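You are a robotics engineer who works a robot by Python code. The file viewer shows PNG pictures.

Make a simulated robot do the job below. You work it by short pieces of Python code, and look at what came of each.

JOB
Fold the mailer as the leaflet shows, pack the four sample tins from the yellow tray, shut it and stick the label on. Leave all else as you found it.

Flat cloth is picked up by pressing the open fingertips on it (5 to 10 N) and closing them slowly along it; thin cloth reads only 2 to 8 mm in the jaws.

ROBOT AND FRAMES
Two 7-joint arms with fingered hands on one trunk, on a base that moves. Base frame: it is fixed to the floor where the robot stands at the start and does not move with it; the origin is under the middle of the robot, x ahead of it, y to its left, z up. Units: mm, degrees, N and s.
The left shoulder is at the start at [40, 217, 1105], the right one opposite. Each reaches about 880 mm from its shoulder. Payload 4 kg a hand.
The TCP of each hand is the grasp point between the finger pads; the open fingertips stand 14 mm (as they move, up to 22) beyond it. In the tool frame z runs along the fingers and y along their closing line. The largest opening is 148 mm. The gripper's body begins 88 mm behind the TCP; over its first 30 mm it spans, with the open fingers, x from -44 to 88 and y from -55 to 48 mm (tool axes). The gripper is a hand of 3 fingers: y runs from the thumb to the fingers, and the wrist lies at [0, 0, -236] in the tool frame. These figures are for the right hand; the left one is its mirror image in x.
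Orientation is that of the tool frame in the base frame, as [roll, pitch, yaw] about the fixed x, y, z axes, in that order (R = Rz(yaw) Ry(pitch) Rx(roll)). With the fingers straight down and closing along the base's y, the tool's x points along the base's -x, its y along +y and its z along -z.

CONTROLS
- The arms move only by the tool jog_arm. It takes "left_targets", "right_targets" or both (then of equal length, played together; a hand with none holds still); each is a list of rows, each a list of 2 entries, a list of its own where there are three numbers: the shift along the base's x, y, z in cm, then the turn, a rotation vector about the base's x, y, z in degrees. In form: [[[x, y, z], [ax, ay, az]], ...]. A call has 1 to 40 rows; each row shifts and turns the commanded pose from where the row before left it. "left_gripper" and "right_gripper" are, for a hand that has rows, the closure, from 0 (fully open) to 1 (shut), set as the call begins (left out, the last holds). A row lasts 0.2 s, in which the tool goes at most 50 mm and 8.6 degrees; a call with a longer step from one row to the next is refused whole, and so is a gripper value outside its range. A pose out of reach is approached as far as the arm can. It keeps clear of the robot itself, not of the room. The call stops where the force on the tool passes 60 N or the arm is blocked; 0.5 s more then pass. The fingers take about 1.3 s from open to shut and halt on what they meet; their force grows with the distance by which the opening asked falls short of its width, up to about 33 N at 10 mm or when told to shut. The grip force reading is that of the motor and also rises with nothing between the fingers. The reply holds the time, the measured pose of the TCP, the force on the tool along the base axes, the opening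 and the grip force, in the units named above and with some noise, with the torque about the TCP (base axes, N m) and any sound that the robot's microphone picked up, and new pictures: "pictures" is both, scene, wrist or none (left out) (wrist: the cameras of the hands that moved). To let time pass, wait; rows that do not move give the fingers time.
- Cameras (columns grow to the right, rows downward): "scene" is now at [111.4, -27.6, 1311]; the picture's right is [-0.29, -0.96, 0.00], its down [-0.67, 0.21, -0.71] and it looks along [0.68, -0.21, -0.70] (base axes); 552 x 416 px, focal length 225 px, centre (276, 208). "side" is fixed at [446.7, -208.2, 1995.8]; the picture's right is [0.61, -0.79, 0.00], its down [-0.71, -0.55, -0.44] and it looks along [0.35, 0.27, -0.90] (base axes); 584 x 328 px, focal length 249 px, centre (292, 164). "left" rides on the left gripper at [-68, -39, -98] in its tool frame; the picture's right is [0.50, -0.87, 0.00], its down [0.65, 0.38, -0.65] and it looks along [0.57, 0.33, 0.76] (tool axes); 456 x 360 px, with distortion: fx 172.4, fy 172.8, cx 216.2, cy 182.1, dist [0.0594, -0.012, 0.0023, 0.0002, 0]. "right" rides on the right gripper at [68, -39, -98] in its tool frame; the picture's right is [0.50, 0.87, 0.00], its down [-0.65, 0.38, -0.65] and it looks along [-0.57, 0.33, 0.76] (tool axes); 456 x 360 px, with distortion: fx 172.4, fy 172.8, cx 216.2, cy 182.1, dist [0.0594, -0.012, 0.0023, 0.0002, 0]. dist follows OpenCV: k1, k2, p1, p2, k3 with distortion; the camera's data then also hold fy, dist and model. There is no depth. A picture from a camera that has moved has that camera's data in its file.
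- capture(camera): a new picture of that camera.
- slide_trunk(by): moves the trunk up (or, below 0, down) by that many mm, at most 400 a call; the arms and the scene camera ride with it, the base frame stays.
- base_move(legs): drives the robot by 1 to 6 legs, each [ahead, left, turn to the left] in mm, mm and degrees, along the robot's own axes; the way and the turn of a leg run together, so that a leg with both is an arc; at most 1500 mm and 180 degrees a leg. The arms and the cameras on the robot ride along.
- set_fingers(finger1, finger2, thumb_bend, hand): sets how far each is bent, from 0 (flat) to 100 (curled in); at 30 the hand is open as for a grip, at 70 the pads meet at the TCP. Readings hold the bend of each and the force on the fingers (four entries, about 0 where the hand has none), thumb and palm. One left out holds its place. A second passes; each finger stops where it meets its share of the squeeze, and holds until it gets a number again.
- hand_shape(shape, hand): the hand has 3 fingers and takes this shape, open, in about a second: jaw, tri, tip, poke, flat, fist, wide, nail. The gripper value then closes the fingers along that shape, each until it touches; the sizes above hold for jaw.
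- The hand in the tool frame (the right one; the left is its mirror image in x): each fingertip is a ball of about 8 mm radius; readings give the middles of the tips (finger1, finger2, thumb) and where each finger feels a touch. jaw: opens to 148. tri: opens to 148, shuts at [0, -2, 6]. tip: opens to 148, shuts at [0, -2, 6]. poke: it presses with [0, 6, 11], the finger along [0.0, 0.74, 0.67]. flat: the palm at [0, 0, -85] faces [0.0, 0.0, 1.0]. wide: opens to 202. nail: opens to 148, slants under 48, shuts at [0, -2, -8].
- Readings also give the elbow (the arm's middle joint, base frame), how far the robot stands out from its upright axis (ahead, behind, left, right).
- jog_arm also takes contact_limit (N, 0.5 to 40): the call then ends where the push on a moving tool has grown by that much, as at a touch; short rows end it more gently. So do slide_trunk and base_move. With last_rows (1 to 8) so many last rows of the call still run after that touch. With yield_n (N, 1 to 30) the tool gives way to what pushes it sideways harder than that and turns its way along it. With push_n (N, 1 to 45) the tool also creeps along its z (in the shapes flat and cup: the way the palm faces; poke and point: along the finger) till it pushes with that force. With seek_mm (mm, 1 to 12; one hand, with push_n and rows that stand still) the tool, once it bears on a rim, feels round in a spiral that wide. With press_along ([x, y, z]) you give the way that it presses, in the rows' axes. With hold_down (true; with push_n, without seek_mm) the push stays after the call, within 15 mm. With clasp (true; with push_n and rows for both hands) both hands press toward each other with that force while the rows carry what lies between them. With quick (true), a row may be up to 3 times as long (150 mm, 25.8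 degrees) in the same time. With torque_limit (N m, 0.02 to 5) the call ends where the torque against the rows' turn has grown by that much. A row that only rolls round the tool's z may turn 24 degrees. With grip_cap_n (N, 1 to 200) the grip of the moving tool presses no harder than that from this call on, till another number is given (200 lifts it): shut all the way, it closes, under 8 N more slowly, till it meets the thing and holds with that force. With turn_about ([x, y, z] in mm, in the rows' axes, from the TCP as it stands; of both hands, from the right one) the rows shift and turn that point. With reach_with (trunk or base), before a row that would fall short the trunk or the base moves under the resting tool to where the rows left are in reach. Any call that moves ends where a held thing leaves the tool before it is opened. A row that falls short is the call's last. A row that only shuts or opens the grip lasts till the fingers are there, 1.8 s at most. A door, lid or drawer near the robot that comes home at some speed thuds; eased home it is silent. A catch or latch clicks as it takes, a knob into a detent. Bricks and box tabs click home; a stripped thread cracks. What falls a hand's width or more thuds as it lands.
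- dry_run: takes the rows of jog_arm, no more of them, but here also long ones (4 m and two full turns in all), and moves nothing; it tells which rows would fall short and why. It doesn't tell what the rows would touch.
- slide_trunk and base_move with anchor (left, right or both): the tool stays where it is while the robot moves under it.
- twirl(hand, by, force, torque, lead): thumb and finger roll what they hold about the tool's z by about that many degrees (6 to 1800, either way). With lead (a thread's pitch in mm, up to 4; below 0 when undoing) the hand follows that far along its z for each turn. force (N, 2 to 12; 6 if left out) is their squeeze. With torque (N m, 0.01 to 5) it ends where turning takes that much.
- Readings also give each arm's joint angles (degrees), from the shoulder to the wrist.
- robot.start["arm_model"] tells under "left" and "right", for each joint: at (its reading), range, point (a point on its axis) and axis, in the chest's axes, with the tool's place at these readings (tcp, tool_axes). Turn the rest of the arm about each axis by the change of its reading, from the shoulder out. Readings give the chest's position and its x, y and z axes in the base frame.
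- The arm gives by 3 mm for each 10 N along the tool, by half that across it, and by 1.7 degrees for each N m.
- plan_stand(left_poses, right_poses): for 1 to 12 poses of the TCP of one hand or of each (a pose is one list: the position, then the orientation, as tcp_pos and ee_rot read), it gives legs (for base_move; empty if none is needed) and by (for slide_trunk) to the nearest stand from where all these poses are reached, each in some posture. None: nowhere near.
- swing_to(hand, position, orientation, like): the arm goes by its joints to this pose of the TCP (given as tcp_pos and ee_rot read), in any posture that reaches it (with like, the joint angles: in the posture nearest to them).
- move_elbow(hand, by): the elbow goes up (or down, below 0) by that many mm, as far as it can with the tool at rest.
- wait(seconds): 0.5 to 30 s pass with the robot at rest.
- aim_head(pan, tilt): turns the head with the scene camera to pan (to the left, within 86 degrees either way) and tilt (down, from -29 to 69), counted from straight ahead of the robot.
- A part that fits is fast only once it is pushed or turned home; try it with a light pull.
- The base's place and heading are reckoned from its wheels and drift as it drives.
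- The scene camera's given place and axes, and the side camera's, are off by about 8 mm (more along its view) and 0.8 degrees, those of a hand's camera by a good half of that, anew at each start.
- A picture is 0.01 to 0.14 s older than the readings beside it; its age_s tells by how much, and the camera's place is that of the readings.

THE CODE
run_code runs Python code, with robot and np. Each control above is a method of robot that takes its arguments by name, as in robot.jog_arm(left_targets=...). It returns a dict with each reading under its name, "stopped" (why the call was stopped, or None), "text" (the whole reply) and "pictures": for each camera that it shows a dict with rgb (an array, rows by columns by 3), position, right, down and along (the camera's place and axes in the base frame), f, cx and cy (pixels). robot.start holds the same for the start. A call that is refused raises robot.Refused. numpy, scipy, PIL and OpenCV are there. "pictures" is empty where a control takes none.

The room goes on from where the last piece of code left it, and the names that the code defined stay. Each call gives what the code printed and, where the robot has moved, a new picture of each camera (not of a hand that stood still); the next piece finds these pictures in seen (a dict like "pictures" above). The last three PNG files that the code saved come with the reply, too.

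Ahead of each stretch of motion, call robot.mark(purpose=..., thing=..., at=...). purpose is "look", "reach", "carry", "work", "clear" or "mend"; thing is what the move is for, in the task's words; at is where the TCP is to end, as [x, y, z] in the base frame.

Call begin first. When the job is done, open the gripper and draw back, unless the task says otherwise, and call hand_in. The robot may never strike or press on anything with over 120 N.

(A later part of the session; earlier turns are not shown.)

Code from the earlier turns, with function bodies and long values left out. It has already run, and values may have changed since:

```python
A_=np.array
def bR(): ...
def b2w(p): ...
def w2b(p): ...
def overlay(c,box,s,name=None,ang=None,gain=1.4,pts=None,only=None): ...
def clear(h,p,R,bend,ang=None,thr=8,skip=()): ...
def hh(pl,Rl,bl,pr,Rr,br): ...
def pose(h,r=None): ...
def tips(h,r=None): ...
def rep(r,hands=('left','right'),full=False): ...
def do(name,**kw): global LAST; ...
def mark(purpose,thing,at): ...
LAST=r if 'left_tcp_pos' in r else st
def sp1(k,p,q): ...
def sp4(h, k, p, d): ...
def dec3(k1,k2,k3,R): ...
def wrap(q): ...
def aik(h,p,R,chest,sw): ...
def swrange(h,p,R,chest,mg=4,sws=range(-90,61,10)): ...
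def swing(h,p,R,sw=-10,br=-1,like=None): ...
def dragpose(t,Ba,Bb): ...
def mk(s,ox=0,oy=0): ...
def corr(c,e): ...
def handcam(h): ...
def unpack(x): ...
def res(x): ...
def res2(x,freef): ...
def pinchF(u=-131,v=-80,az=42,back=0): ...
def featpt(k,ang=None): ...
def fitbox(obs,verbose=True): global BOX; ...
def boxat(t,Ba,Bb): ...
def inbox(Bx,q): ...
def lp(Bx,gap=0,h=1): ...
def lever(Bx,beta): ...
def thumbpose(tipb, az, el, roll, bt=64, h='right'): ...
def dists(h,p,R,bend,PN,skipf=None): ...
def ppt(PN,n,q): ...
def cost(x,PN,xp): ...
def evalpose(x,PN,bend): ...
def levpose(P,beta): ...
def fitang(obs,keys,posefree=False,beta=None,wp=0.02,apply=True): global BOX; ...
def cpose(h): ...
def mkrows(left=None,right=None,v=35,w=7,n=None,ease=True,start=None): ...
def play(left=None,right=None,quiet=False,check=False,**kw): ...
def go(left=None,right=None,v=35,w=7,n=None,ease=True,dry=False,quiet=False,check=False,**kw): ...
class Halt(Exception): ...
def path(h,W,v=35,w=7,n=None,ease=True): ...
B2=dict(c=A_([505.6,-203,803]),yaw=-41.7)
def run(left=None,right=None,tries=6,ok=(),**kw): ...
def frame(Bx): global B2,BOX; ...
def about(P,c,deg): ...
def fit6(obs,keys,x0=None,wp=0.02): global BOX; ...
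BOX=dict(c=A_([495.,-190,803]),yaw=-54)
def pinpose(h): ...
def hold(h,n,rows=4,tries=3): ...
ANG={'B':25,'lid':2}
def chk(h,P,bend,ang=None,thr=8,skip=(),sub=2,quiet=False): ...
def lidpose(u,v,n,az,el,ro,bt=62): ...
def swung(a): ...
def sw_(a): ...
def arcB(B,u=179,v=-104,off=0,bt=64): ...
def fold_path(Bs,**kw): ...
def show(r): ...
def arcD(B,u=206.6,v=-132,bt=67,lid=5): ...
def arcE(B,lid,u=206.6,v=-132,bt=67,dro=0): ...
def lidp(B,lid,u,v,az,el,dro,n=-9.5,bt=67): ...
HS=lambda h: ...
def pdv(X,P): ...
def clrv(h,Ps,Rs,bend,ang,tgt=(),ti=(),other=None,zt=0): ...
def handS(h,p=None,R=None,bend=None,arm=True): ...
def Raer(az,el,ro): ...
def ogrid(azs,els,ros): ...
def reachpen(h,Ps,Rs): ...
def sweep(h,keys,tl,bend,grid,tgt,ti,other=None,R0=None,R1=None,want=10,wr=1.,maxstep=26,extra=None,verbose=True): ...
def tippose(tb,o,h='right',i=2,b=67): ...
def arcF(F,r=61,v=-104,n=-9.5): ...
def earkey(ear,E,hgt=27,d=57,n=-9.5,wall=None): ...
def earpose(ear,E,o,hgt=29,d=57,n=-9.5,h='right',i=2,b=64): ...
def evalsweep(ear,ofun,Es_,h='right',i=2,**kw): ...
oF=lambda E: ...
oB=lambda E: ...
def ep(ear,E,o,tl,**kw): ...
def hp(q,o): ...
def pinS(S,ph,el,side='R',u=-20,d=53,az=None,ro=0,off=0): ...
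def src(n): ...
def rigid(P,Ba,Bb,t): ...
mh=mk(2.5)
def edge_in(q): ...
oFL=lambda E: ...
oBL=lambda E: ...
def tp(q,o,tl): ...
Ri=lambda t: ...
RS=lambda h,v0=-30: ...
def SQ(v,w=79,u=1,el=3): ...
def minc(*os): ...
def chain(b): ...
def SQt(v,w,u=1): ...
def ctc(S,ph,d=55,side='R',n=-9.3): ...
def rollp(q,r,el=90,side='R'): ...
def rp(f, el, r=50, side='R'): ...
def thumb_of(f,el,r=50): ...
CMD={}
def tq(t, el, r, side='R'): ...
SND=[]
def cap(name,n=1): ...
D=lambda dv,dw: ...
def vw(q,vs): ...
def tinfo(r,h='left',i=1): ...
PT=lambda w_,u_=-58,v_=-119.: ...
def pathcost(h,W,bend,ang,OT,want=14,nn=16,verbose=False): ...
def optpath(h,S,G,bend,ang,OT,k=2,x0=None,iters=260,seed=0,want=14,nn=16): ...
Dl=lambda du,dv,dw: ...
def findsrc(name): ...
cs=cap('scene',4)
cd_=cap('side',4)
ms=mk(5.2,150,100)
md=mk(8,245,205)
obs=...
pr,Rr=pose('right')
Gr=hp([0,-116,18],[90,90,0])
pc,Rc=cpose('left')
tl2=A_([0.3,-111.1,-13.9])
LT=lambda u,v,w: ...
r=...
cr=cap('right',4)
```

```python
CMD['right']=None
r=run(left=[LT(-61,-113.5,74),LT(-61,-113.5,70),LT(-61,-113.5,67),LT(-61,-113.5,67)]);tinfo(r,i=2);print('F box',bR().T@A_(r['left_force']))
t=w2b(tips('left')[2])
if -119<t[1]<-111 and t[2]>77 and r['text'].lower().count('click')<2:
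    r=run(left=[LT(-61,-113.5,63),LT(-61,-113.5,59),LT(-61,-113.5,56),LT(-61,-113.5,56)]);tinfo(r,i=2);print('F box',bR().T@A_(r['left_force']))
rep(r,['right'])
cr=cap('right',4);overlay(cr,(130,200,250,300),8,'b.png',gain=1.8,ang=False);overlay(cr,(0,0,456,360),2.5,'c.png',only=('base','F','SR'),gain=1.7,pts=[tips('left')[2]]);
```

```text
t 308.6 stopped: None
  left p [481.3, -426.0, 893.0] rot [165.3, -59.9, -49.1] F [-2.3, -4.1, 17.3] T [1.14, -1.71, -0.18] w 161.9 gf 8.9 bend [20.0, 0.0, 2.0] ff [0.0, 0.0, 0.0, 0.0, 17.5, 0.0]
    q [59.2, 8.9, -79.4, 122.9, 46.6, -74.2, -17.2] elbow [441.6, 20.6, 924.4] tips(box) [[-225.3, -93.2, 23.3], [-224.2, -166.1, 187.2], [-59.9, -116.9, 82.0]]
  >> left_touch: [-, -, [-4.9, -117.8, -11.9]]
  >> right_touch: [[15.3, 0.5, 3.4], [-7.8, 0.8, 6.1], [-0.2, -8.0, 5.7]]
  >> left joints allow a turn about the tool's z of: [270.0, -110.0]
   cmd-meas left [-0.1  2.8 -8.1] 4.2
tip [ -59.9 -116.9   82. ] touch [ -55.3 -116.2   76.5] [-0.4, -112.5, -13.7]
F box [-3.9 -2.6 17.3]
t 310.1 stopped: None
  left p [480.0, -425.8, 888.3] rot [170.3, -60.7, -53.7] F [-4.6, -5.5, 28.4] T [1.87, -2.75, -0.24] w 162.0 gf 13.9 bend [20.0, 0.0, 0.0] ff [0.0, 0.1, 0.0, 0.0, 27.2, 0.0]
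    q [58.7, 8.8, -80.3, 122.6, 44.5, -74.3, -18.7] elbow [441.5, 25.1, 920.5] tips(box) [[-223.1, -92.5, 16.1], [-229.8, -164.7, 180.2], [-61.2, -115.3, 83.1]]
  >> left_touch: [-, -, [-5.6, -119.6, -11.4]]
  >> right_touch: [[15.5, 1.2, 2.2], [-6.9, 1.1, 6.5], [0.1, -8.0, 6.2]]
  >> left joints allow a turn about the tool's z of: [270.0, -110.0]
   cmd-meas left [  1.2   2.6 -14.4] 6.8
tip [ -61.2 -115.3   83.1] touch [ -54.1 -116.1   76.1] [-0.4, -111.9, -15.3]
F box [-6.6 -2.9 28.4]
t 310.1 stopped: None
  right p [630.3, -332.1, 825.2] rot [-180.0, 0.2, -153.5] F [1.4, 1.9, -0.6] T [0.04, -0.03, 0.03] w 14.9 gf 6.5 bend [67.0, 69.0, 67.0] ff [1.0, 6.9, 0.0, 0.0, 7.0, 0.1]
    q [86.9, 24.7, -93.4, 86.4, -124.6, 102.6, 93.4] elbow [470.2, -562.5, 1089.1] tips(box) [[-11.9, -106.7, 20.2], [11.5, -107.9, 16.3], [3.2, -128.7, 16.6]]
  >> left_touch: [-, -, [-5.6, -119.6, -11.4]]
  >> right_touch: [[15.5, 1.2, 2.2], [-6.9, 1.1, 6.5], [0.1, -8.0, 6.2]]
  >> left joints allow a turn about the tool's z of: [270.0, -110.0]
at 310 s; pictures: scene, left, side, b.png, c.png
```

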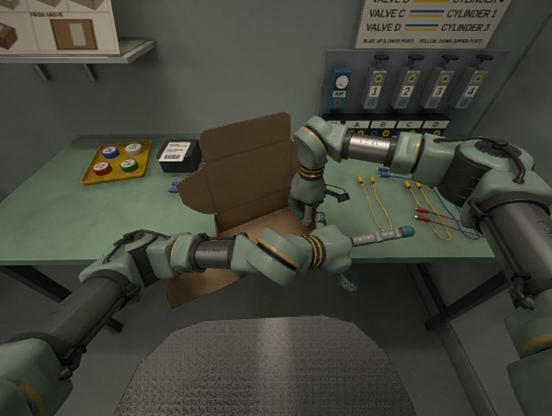

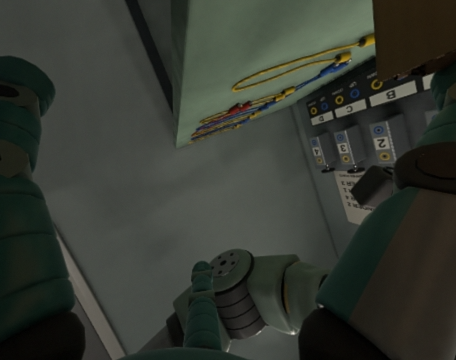

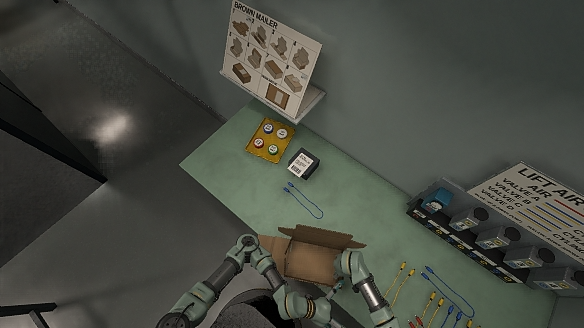

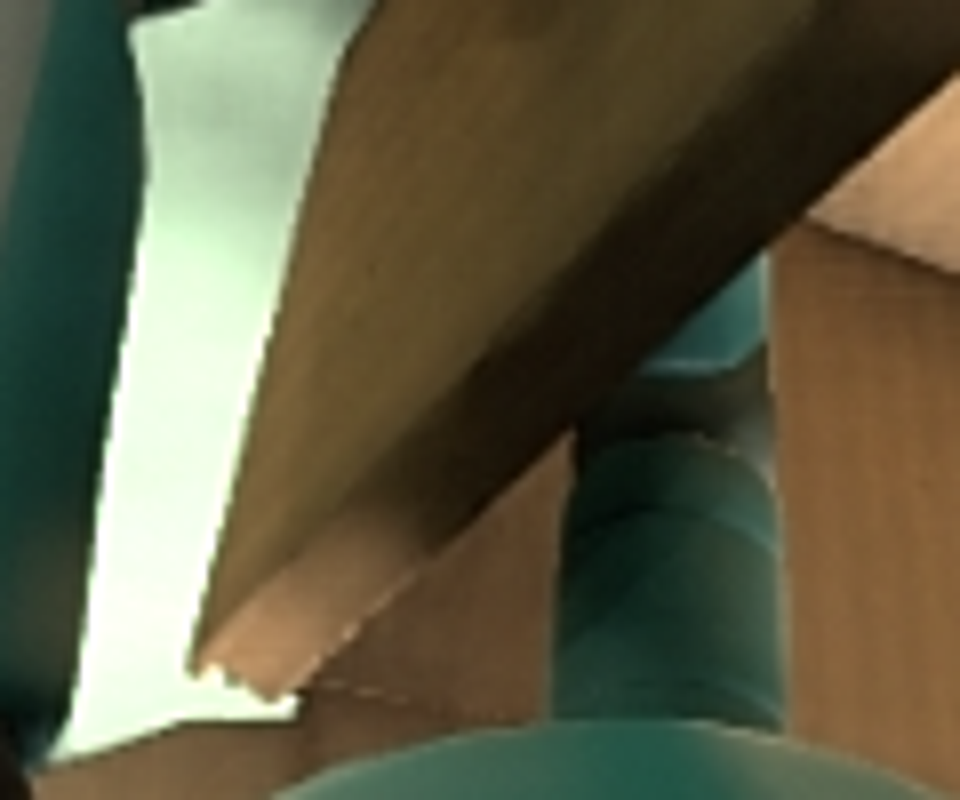

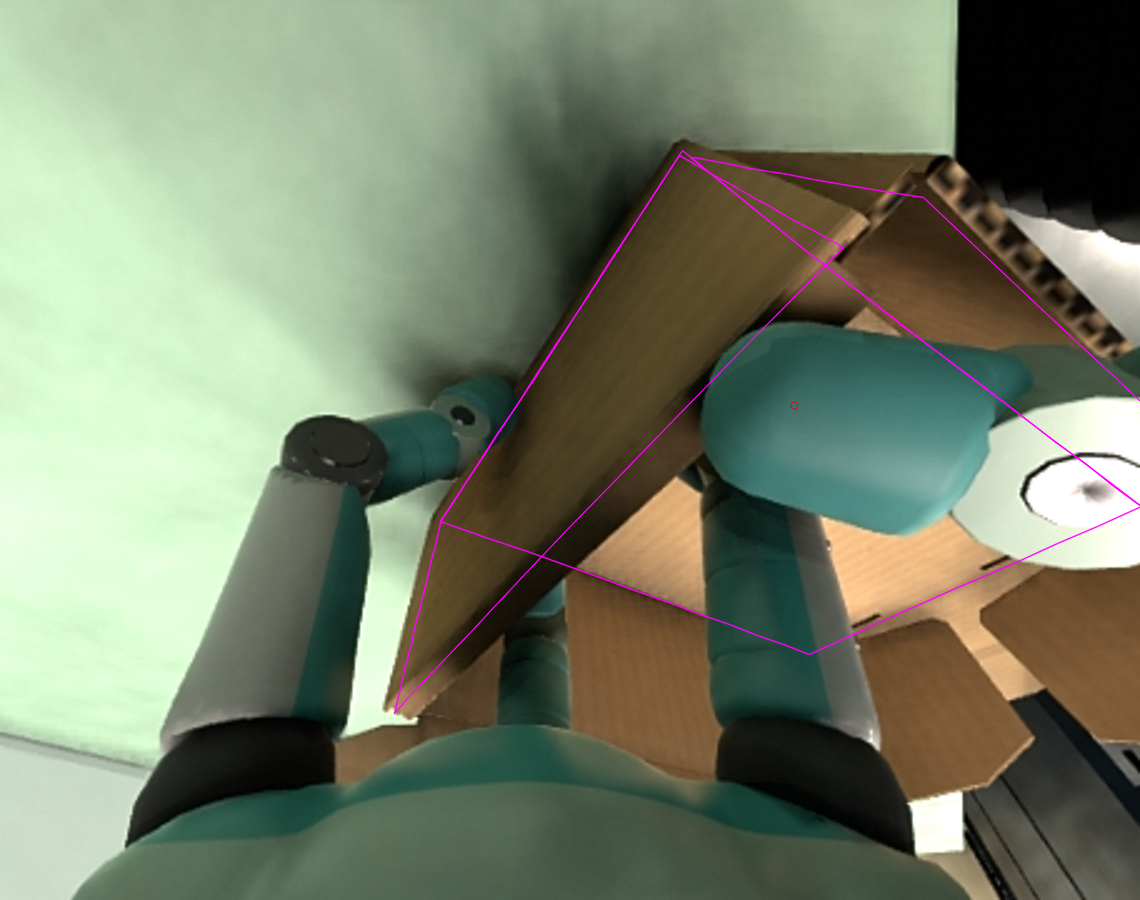

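```python
r=run(right=[cpose('right')]*7,right_gripper=1.0,grip_cap_n=30);rep(r,['left']);tinfo(r,i=2);print(r['right_fingertips'])
cr=cap('right',4);overlay(cr,(130,200,250,300),8,'b.png',gain=1.8,ang=False);overlay(cr,(0,0,456,360),2.5,'c.png',ang=False,gain=1.7,pts=[tips('left')[2]]);
```

```text
t 312.1 stopped: None
  right p [631.0, -330.3, 825.2] rot [-180.0, 0.3, -153.6] F [1.6, 3.2, -0.1] T [-0.02, -0.02, -0.01] w 12.6 gf 30.1 bend [72.0, 71.0, 67.0] ff [16.8, 27.2, 0.0, 0.1, 32.7, 0.1]
    q [86.9, 24.7, -93.3, 86.5, -124.7, 102.5, 93.5] elbow [470.2, -562.5, 1089.1] tips(box) [[-1.9, -107.2, 23.0], [8.8, -107.6, 17.0], [4.7, -125.8, 17.0]]
  >> left_mean force: [-3.68, -4.91, 28.76]
  >> left_touch: [-, -, [-5.2, -118.3, -11.6]]
  >> right_mean force: [1.0, 2.78, 0.04]
  >> right_touch: [[5.2, 3.1, 3.1], [-4.1, 2.3, 6.0], [0.3, -8.1, 5.0]]
  >> right joints allow a turn about the tool's z of: [90.0, -270.0]
   cmd-meas right [-0.7 -1.8  0. ] 0.1
t 312.1 stopped: None
  left p [480.8, -424.3, 888.3] rot [170.5, -60.7, -53.8] F [-1.4, -5.0, 28.3] T [1.8, -2.76, -0.32] w 161.4 gf 13.4 bend [20.0, 0.0, 0.0] ff [0.0, 0.0, 0.0, 0.0, 27.6, 0.1]
    q [58.7, 8.9, -80.3, 122.7, 44.5, -74.3, -18.8] elbow [440.5, 23.5, 922.3] tips(box) [[-221.7, -91.6, 16.1], [-228.5, -163.8, 180.1], [-60.3, -114.6, 83.8]]
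  >> left_mean force: [-3.68, -4.91, 28.76]
  >> left_touch: [-, -, [-5.2, -118.3, -11.6]]
  >> right_mean force: [1.0, 2.78, 0.04]
  >> right_touch: [[5.2, 3.1, 3.1], [-4.1, 2.3, 6.0], [0.3, -8.1, 5.0]]
  >> right joints allow a turn about the tool's z of: [90.0, -270.0]
tip [ -60.3 -114.6   83.8] touch [ -54.  -115.    76.8] [0.2, -111.4, -15.2]
[[6.7, 6.3, -0.8], [-4.0, 5.9, 5.2], [0.0, -12.3, 5.2]]
at 312 s; pictures: scene, side, b.png, c.png
```

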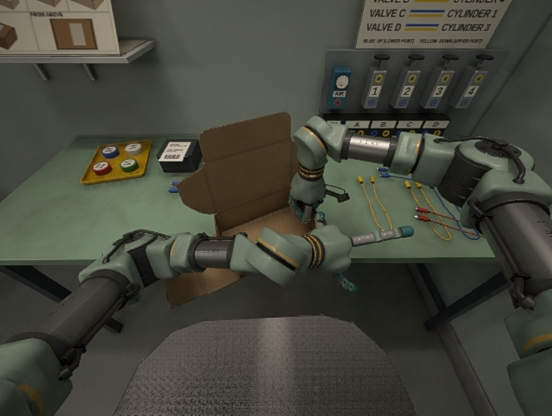

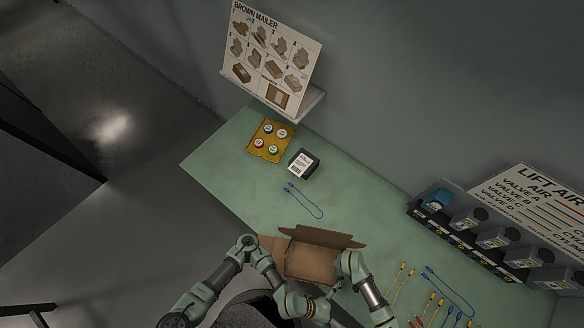

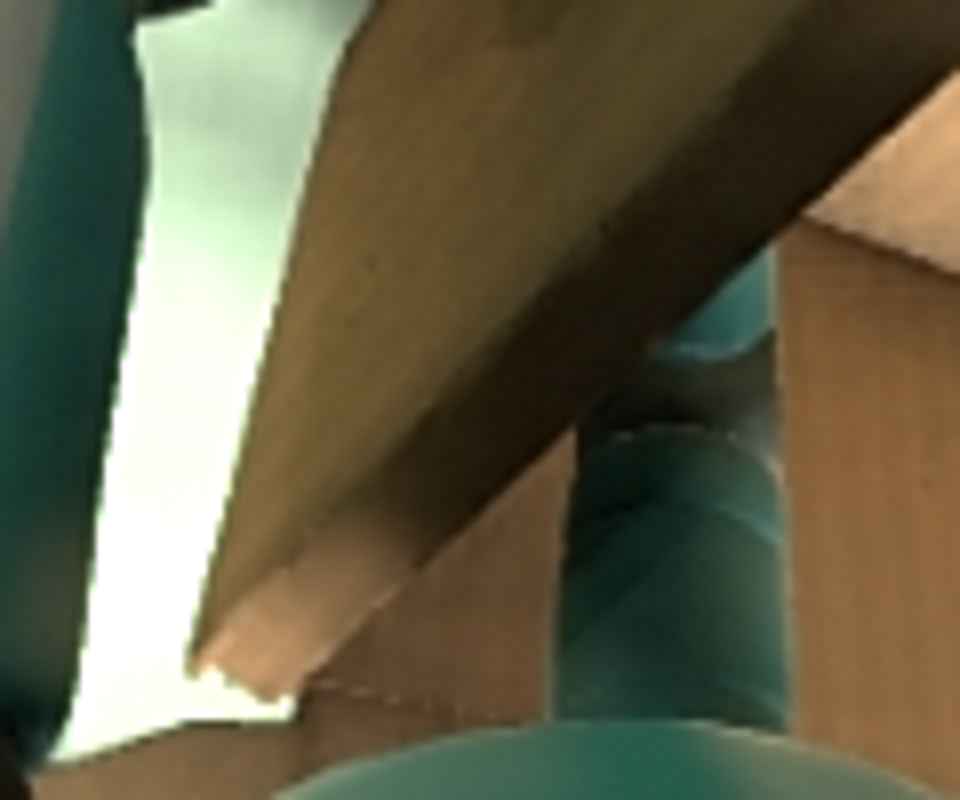

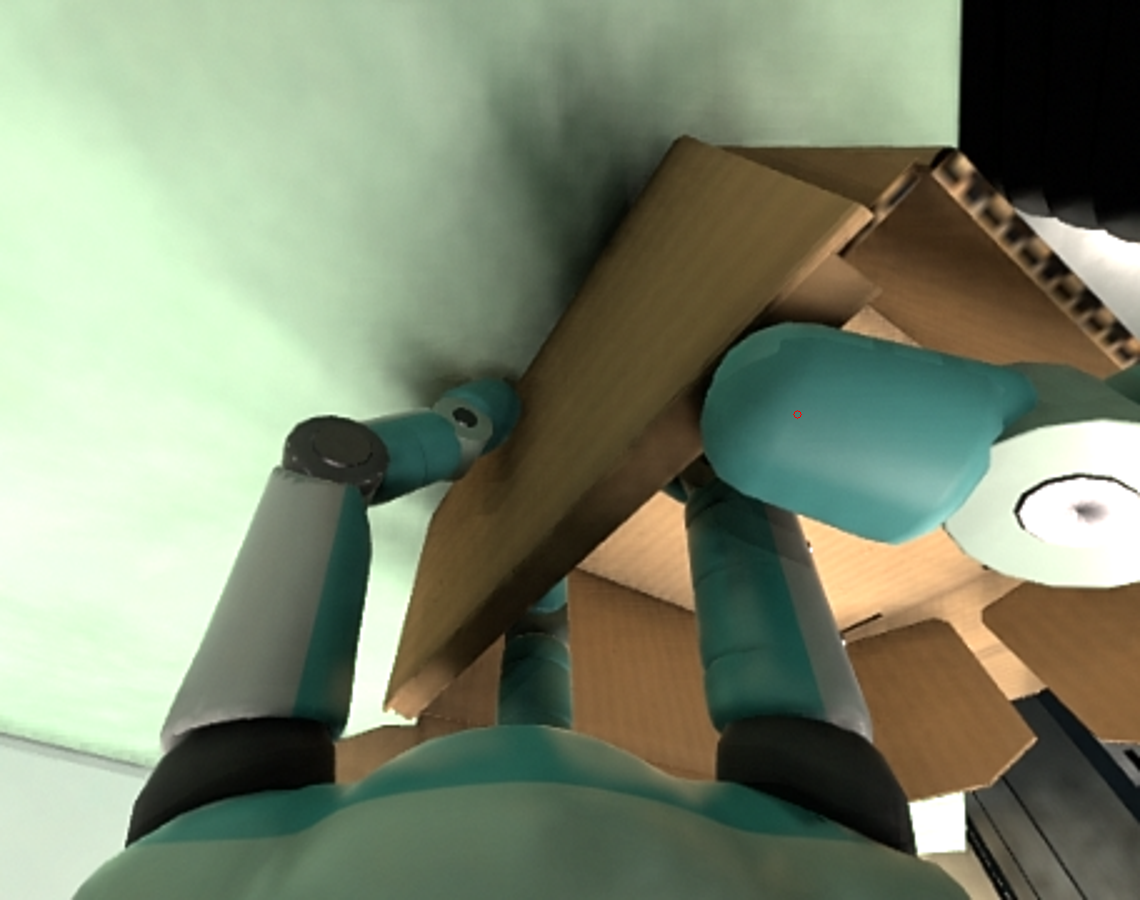

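```python
cr=cap('right',8);cs=cap('scene',6);cd_=cap('side',4);cl=cap('left',6)
overlay(cr,(300,50,400,140),11,'a.png',gain=2.0,ang=False)
overlay(cr,(145,255,195,300),22,'b.png',gain=2.0,ang=False)
overlay(cl,(366,20,456,110),12,'c.png',gain=3.5,ang=False);
```

```text
at 312 s; pictures: a.png, b.png, c.png
```

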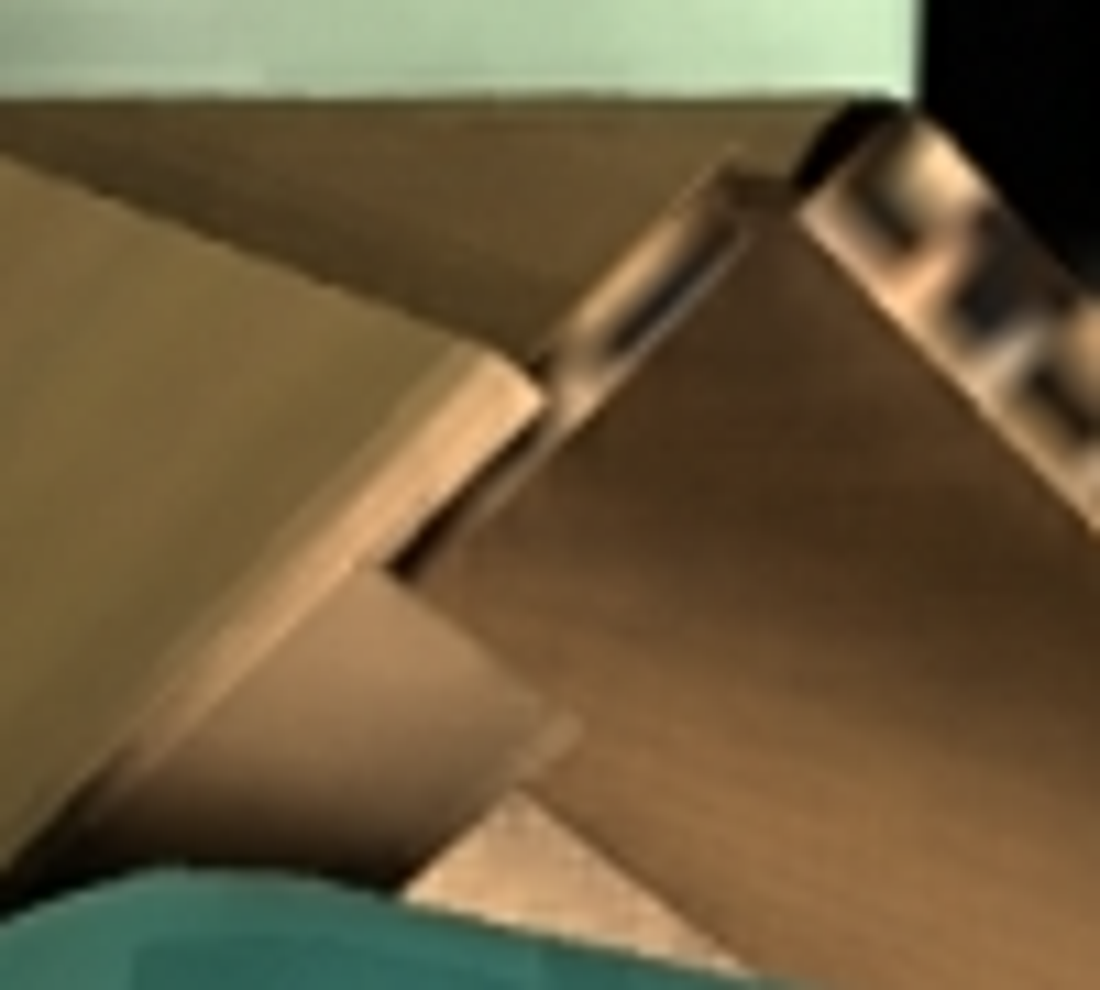

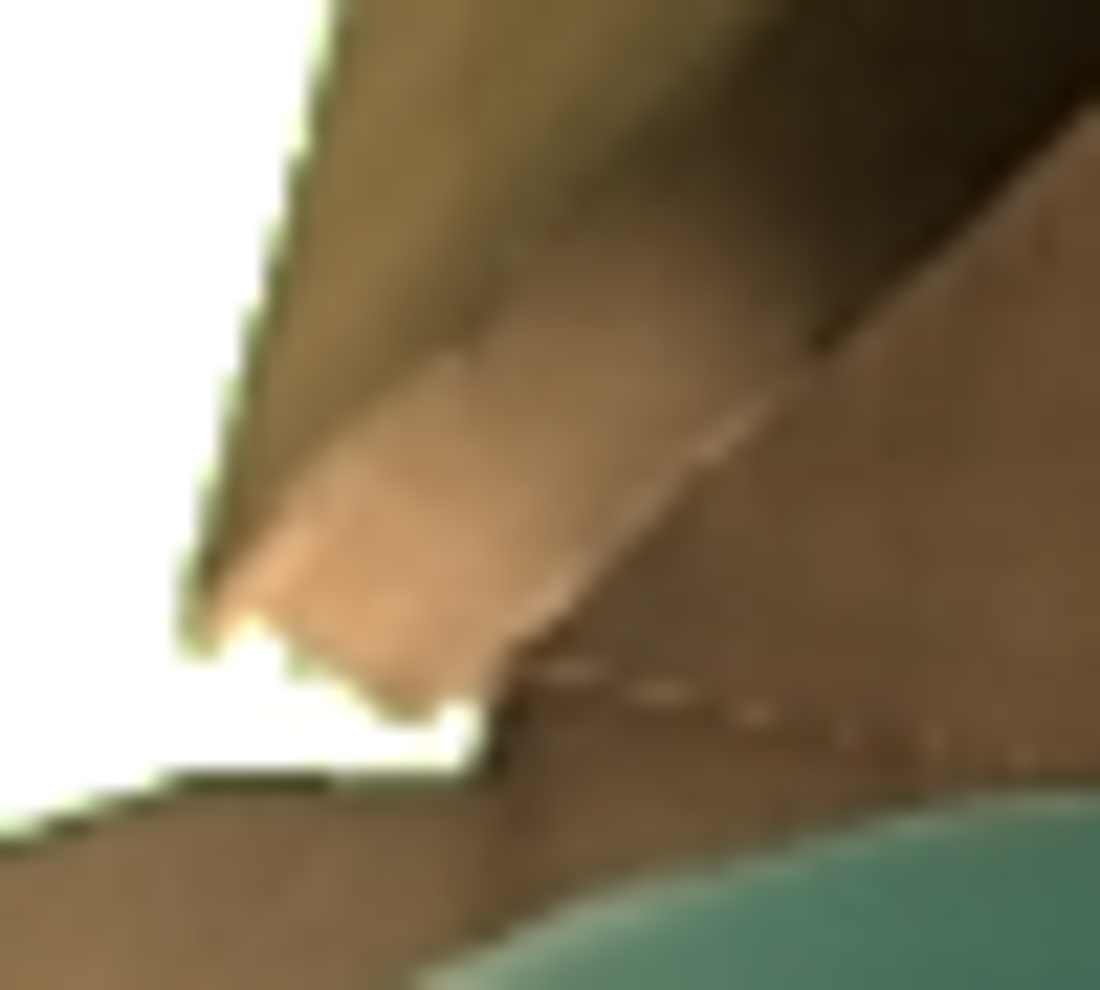

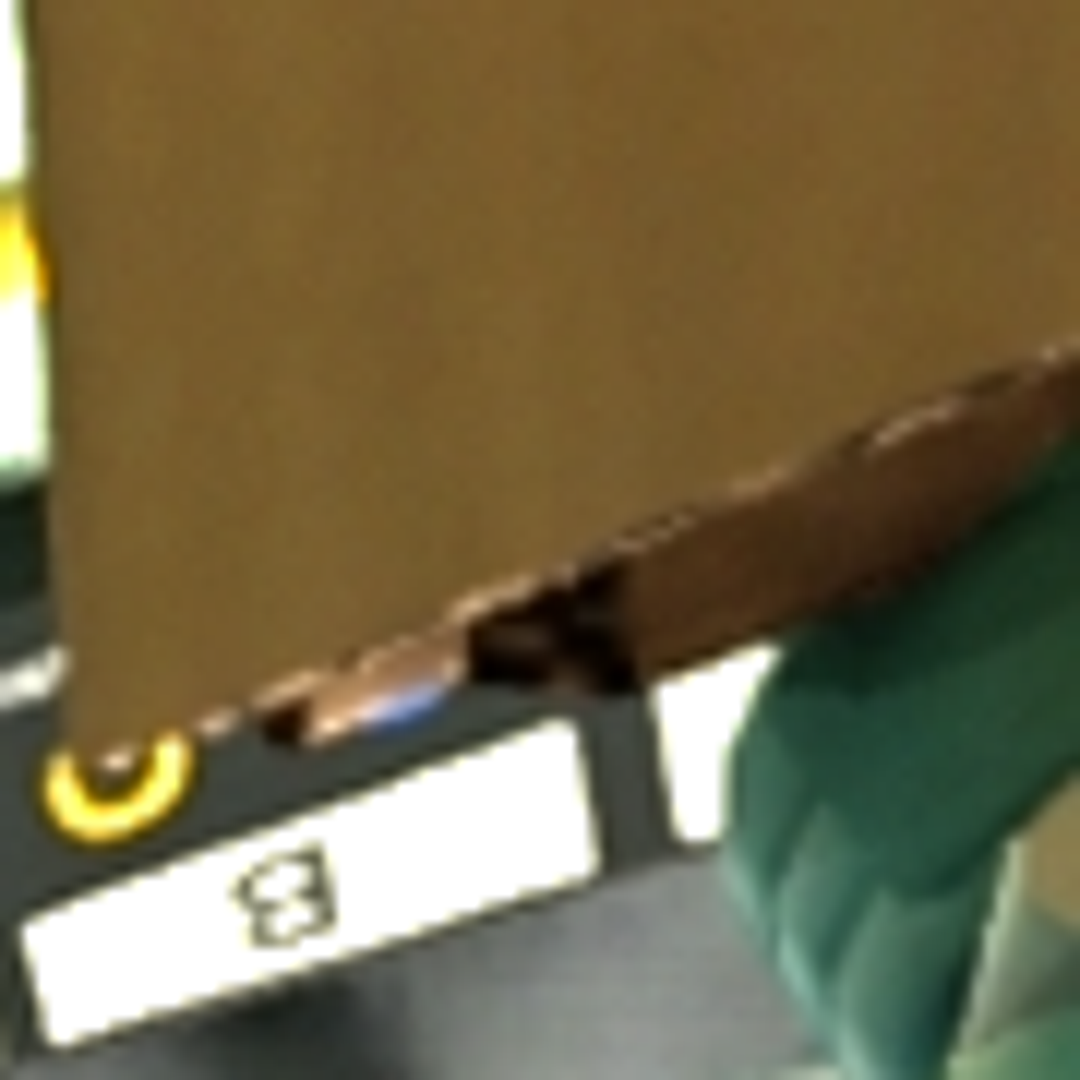

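```python
r=do('set_fingers',finger1=62,finger2=62,hand='right');rep(r,['right']);print(r['right_fingertips']);tinfo(r,i=2)
if 'click' not in r['text'].lower():
    r=run(left=[LT(-61,-113.5,62),LT(-61,-113.5,69),LT(-61,-113.5,74),LT(-61,-113.5,78),LT(-61,-113.5,78)]);tinfo(r,i=2);rep(r,['right'])
cr=cap('right',6);overlay(cr,(300,50,400,140),11,'a.png',gain=2.0,ang=False)
overlay(cr,(145,255,195,300),22,'b.png',gain=2.0,ang=False);overlay(cr,(0,0,456,360),2.5,'c.png',ang=False,gain=1.7,pts=[tips('left')[2]]);
```

```text
t 313.6 stopped: None
  right p [630.1, -331.4, 827.4] rot [-180.0, 0.3, -153.6] F [-0.3, -1.1, 0.0] T [-0.01, 0.01, -0.03] w 20.3 gf 0.4 bend [63.0, 62.0, 66.0] ff [0.1, 0.0, 0.0, 0.1, 1.0, 0.0]
    q [87.1, 24.8, -93.3, 86.5, -124.6, 102.7, 93.4] elbow [469.0, -560.5, 1087.8] tips(box) [[-16.4, -98.5, 24.8], [21.5, -101.0, 19.2], [3.1, -128.3, 18.9]]
  >> left_mean force: [-2.4, -4.3, 27.34]
  >> left_touch: [-, -, [-5.1, -118.6, -11.5]]
  >> right_mean force: [0.65, 0.25, -0.08]
  >> right_touch: [-, -, [0.6, -7.0, 6.5]]
[[19.9, 15.5, -0.5], [-18.0, 13.1, 5.3], [0.3, -14.2, 5.5]]
tip [ -59.  -115.1   82.8] touch [ -52.3 -115.6   75.8] [0.2, -111.4, -15.2]
t 315.2 stopped: None
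  left p [482.3, -423.9, 897.7] rot [160.7, -58.9, -44.7] F [1.8, 0.8, 5.9] T [0.34, -0.59, -0.18] w 160.8 gf 2.8 bend [20.0, 0.0, 0.0] ff [0.0, 0.0, 0.1, 0.0, 5.5, 0.0]
    q [59.9, 9.3, -78.5, 122.9, 48.6, -73.5, -16.0] elbow [444.6, 25.4, 928.8] tips(box) [[-226.7, -91.8, 30.7], [-217.8, -165.6, 193.9], [-60.4, -115.2, 82.4]]
  >> left_touch: [-, -, [-5.2, -117.9, -11.1]]
  >> right_touch: [-, -, [0.4, -6.1, 4.5]]
  >> left joints allow a turn about the tool's z of: [250.0, -120.0]
   cmd-meas left [-1.1  0.7 -1.8] 1.6
tip [ -60.4 -115.2   82.4] touch [ -54.3 -114.3   75.5] [0.1, -110.7, -13.4]
t 315.2 stopped: None
  right p [630.3, -331.7, 826.2] rot [179.9, 0.3, -153.6] F [0.2, -0.2, 1.1] T [0.02, 0.06, -0.02] w 20.4 gf 0.3 bend [63.0, 63.0, 66.0] ff [0.1, 0.2, 0.1, 0.0, 0.4, 0.0]
    q [87.2, 25.0, -93.3, 87.0, -124.7, 102.8, 93.7] elbow [470.9, -563.9, 1089.9] tips(box) [[-16.4, -98.9, 23.6], [21.2, -101.7, 18.1], [3.3, -128.0, 17.8]]
  >> left_touch: [-, -, [-5.2, -117.9, -11.1]]
  >> right_touch: [-, -, [0.4, -6.1, 4.5]]
  >> left joints allow a turn about the tool's z of: [250.0, -120.0]
at 315 s; pictures: scene, right, left, side, a.png, b.png, c.png
```

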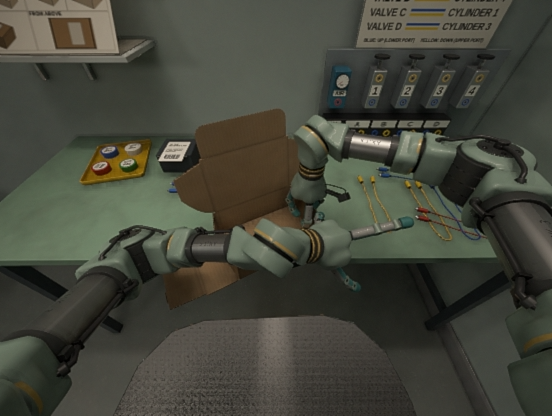

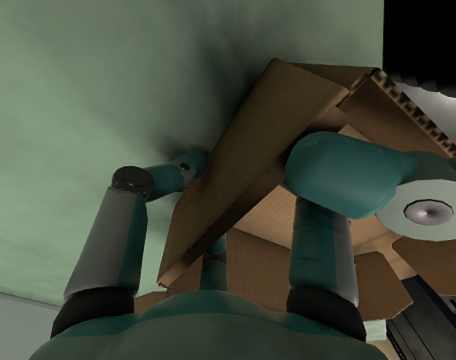

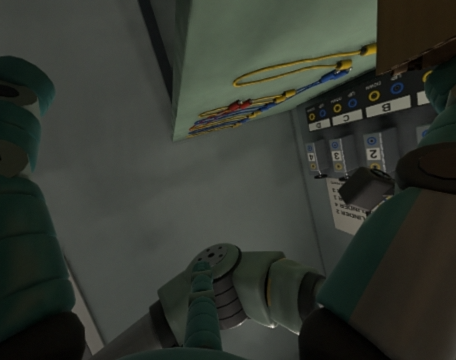

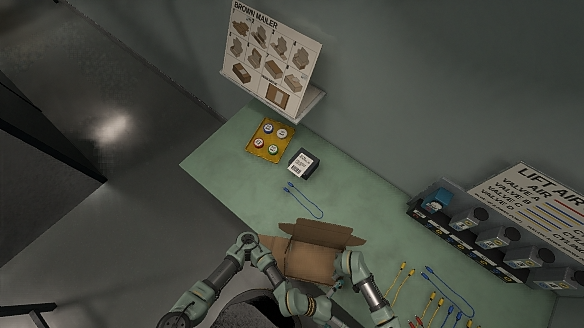

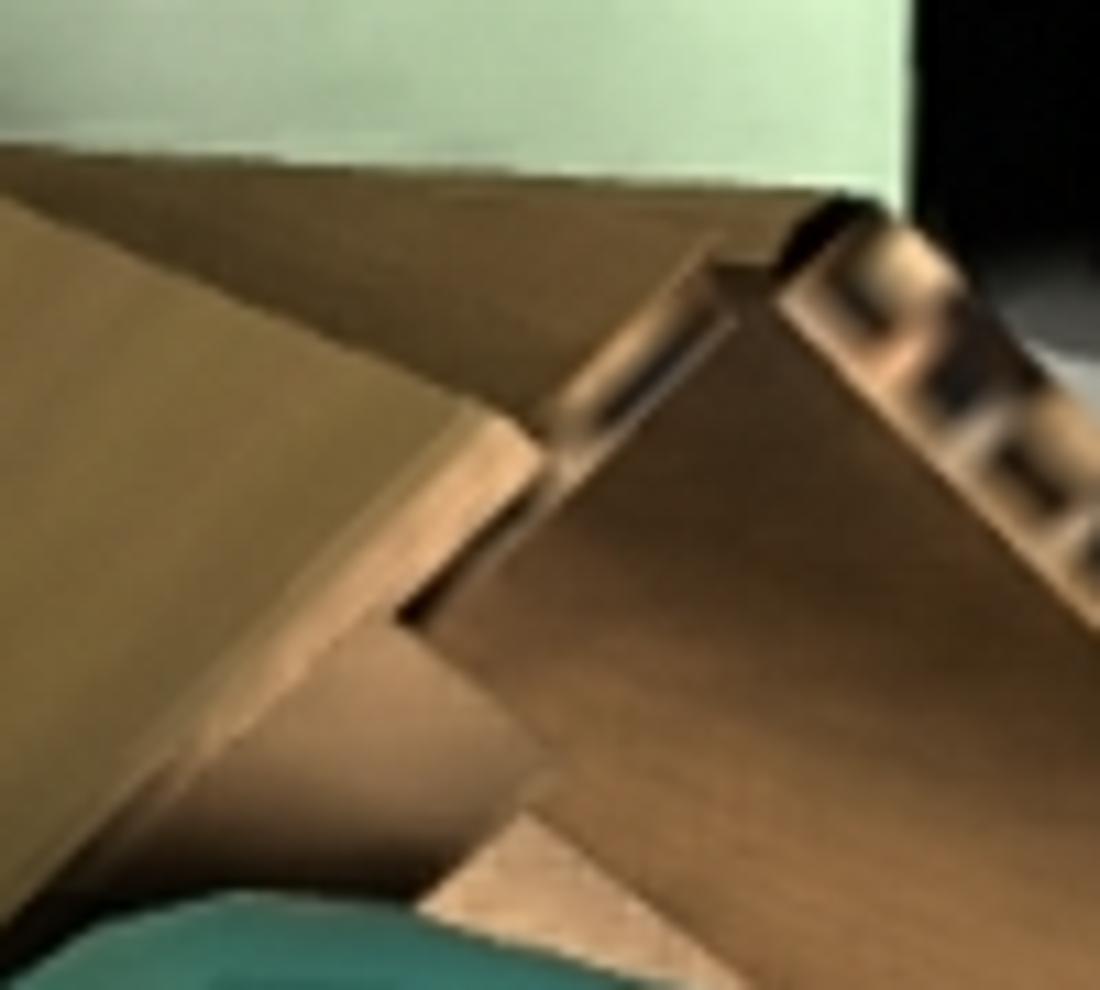

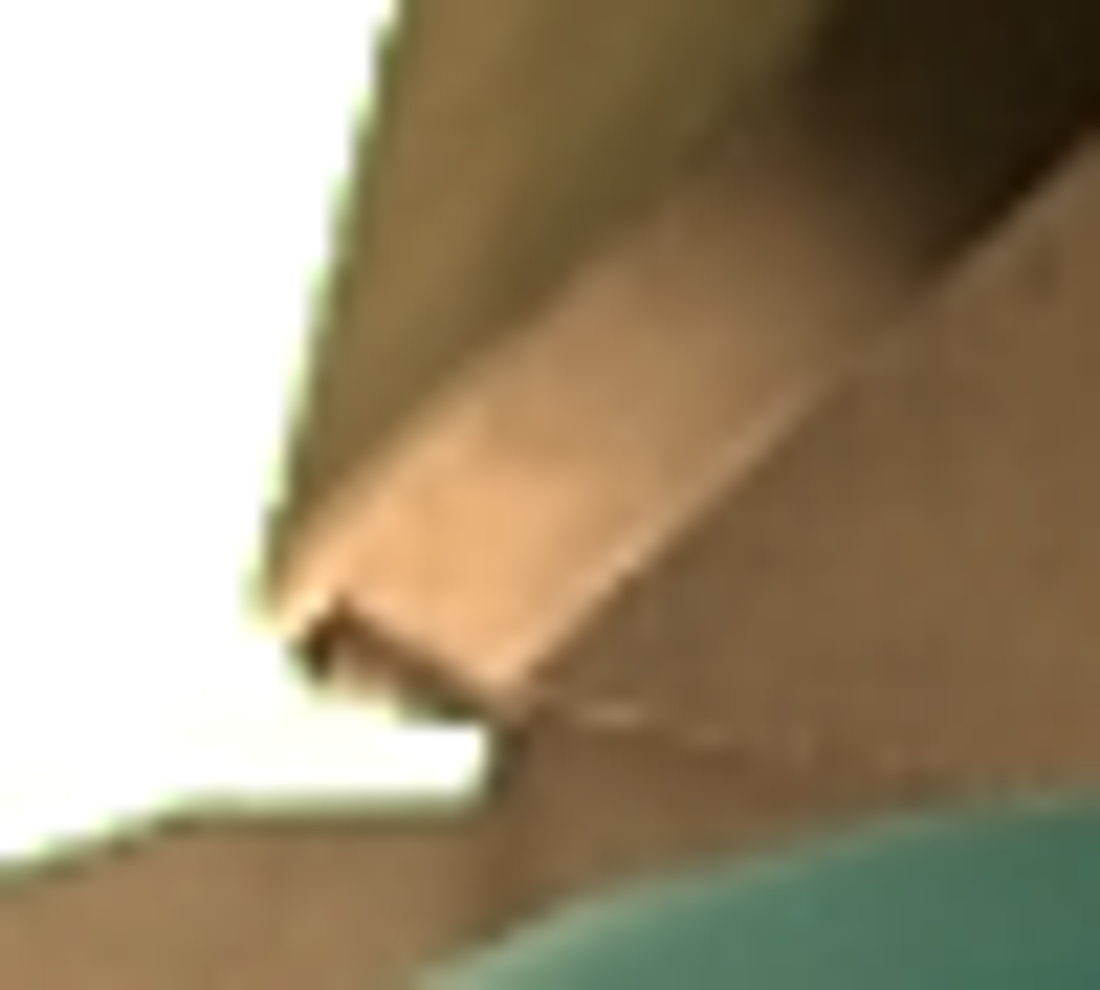

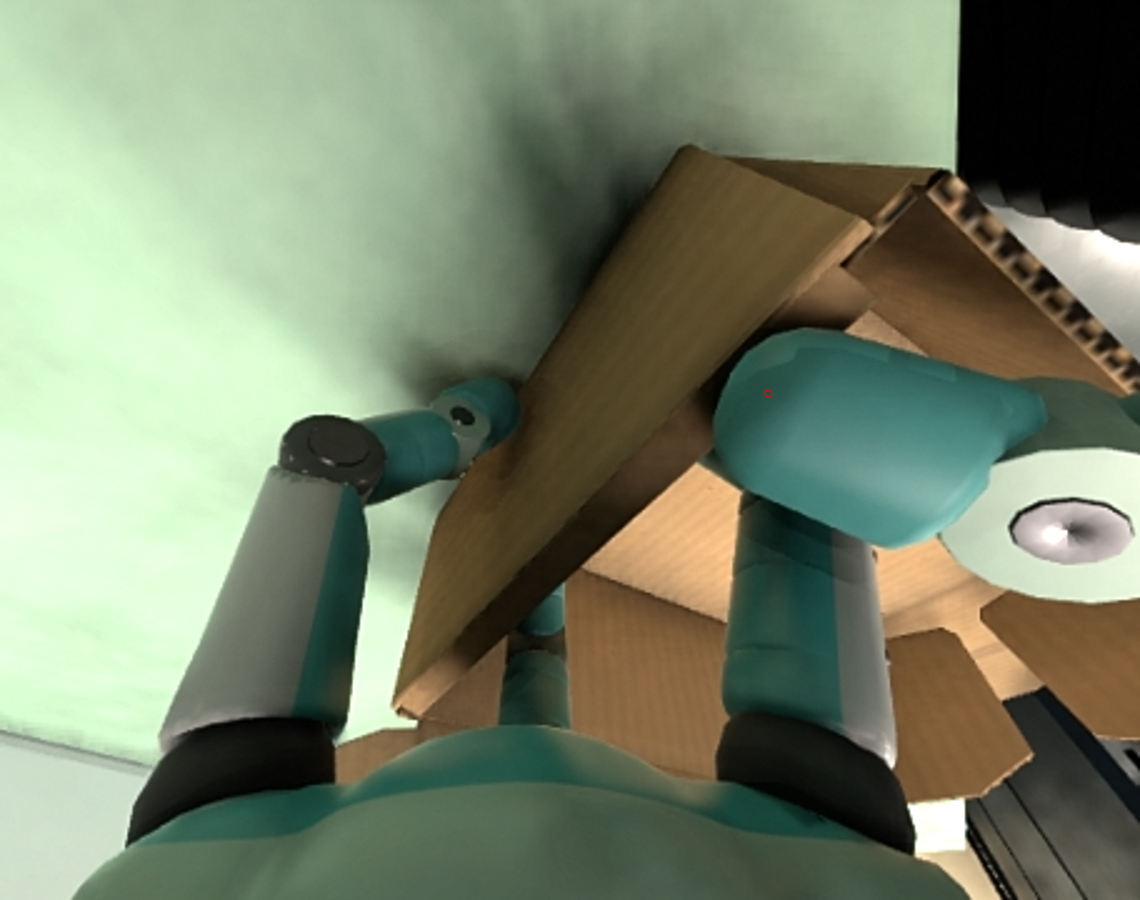

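```python
print(SND)
cs=cap('scene',6);cd_=cap('side',6)
overlay(cs,(150,100,370,320),5.2,'s.png');overlay(cd_,(245,205,385,328),8,'d.png');overlay(cs,(280,180,340,240),16,'b.png',gain=2.2,ang=False);
print(r['text'])
```

```text
[]
clock: 315.2
left_tcp_pos: [482.3, -423.9, 897.7]
left_ee_rot: [160.7, -58.9, -44.7]
left_force: [1.8, 0.8, 5.9]
left_wrist_torque: [0.34, -0.59, -0.18]
left_grip_width: 160.8
left_finger_force: 2.8
left_shape: fingers
left_bend: [20.0, 0.0, 0.0]
left_finger forces: [0.0, 0.0, 0.1, 0.0, 5.5, 0.0]
left_fingertips: [[-83.2, 43.4, 0.4], [94.1, 65.1, -15.4], [0.1, -110.7, -13.4]]
left_touch: [-, -, [-5.2, -117.9, -11.1]]
left_joint angles: [59.9, 9.3, -78.5, 122.9, 48.6, -73.5, -16.0]
left_elbow: [444.6, 25.4, 928.8]
right_tcp_pos: [630.3, -331.7, 826.2]
right_ee_rot: [179.9, 0.3, -153.6]
right_force: [0.2, -0.2, 1.1]
right_wrist_torque: [0.02, 0.06, -0.02]
right_grip_width: 20.4
right_finger_force: 0.3
right_shape: fingers
right_bend: [63.0, 63.0, 66.0]
right_finger forces: [0.1, 0.2, 0.1, 0.0, 0.4, 0.0]
right_fingertips: [[19.9, 15.5, -0.5], [-17.6, 12.8, 5.2], [0.2, -13.6, 5.4]]
right_touch: [-, -, [0.4, -6.1, 4.5]]
right_joint angles: [87.2, 25.0, -93.3, 87.0, -124.7, 102.8, 93.7]
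right_elbow: [470.9, -563.9, 1089.9]
left joints allow a turn about the tool's z of: [250.0, -120.0]
trunk travel left (down, up): [-278.0, 227.0]
robot x, y, heading: [82.4, -216.7, -0.1]
stands out: [601.0, 276.0, 317.0, 411.0]
chest position: [91.6, -219.9, 1107.6]
chest axes: [[1.0, -0.0013, -0.0046], [0.0013, 1.0, 0.0005], [0.0046, -0.0005, 1.0]]
head pan, tilt: [-2.9, 45.9]
at 315 s; pictures: s.png, d.png, b.png
```

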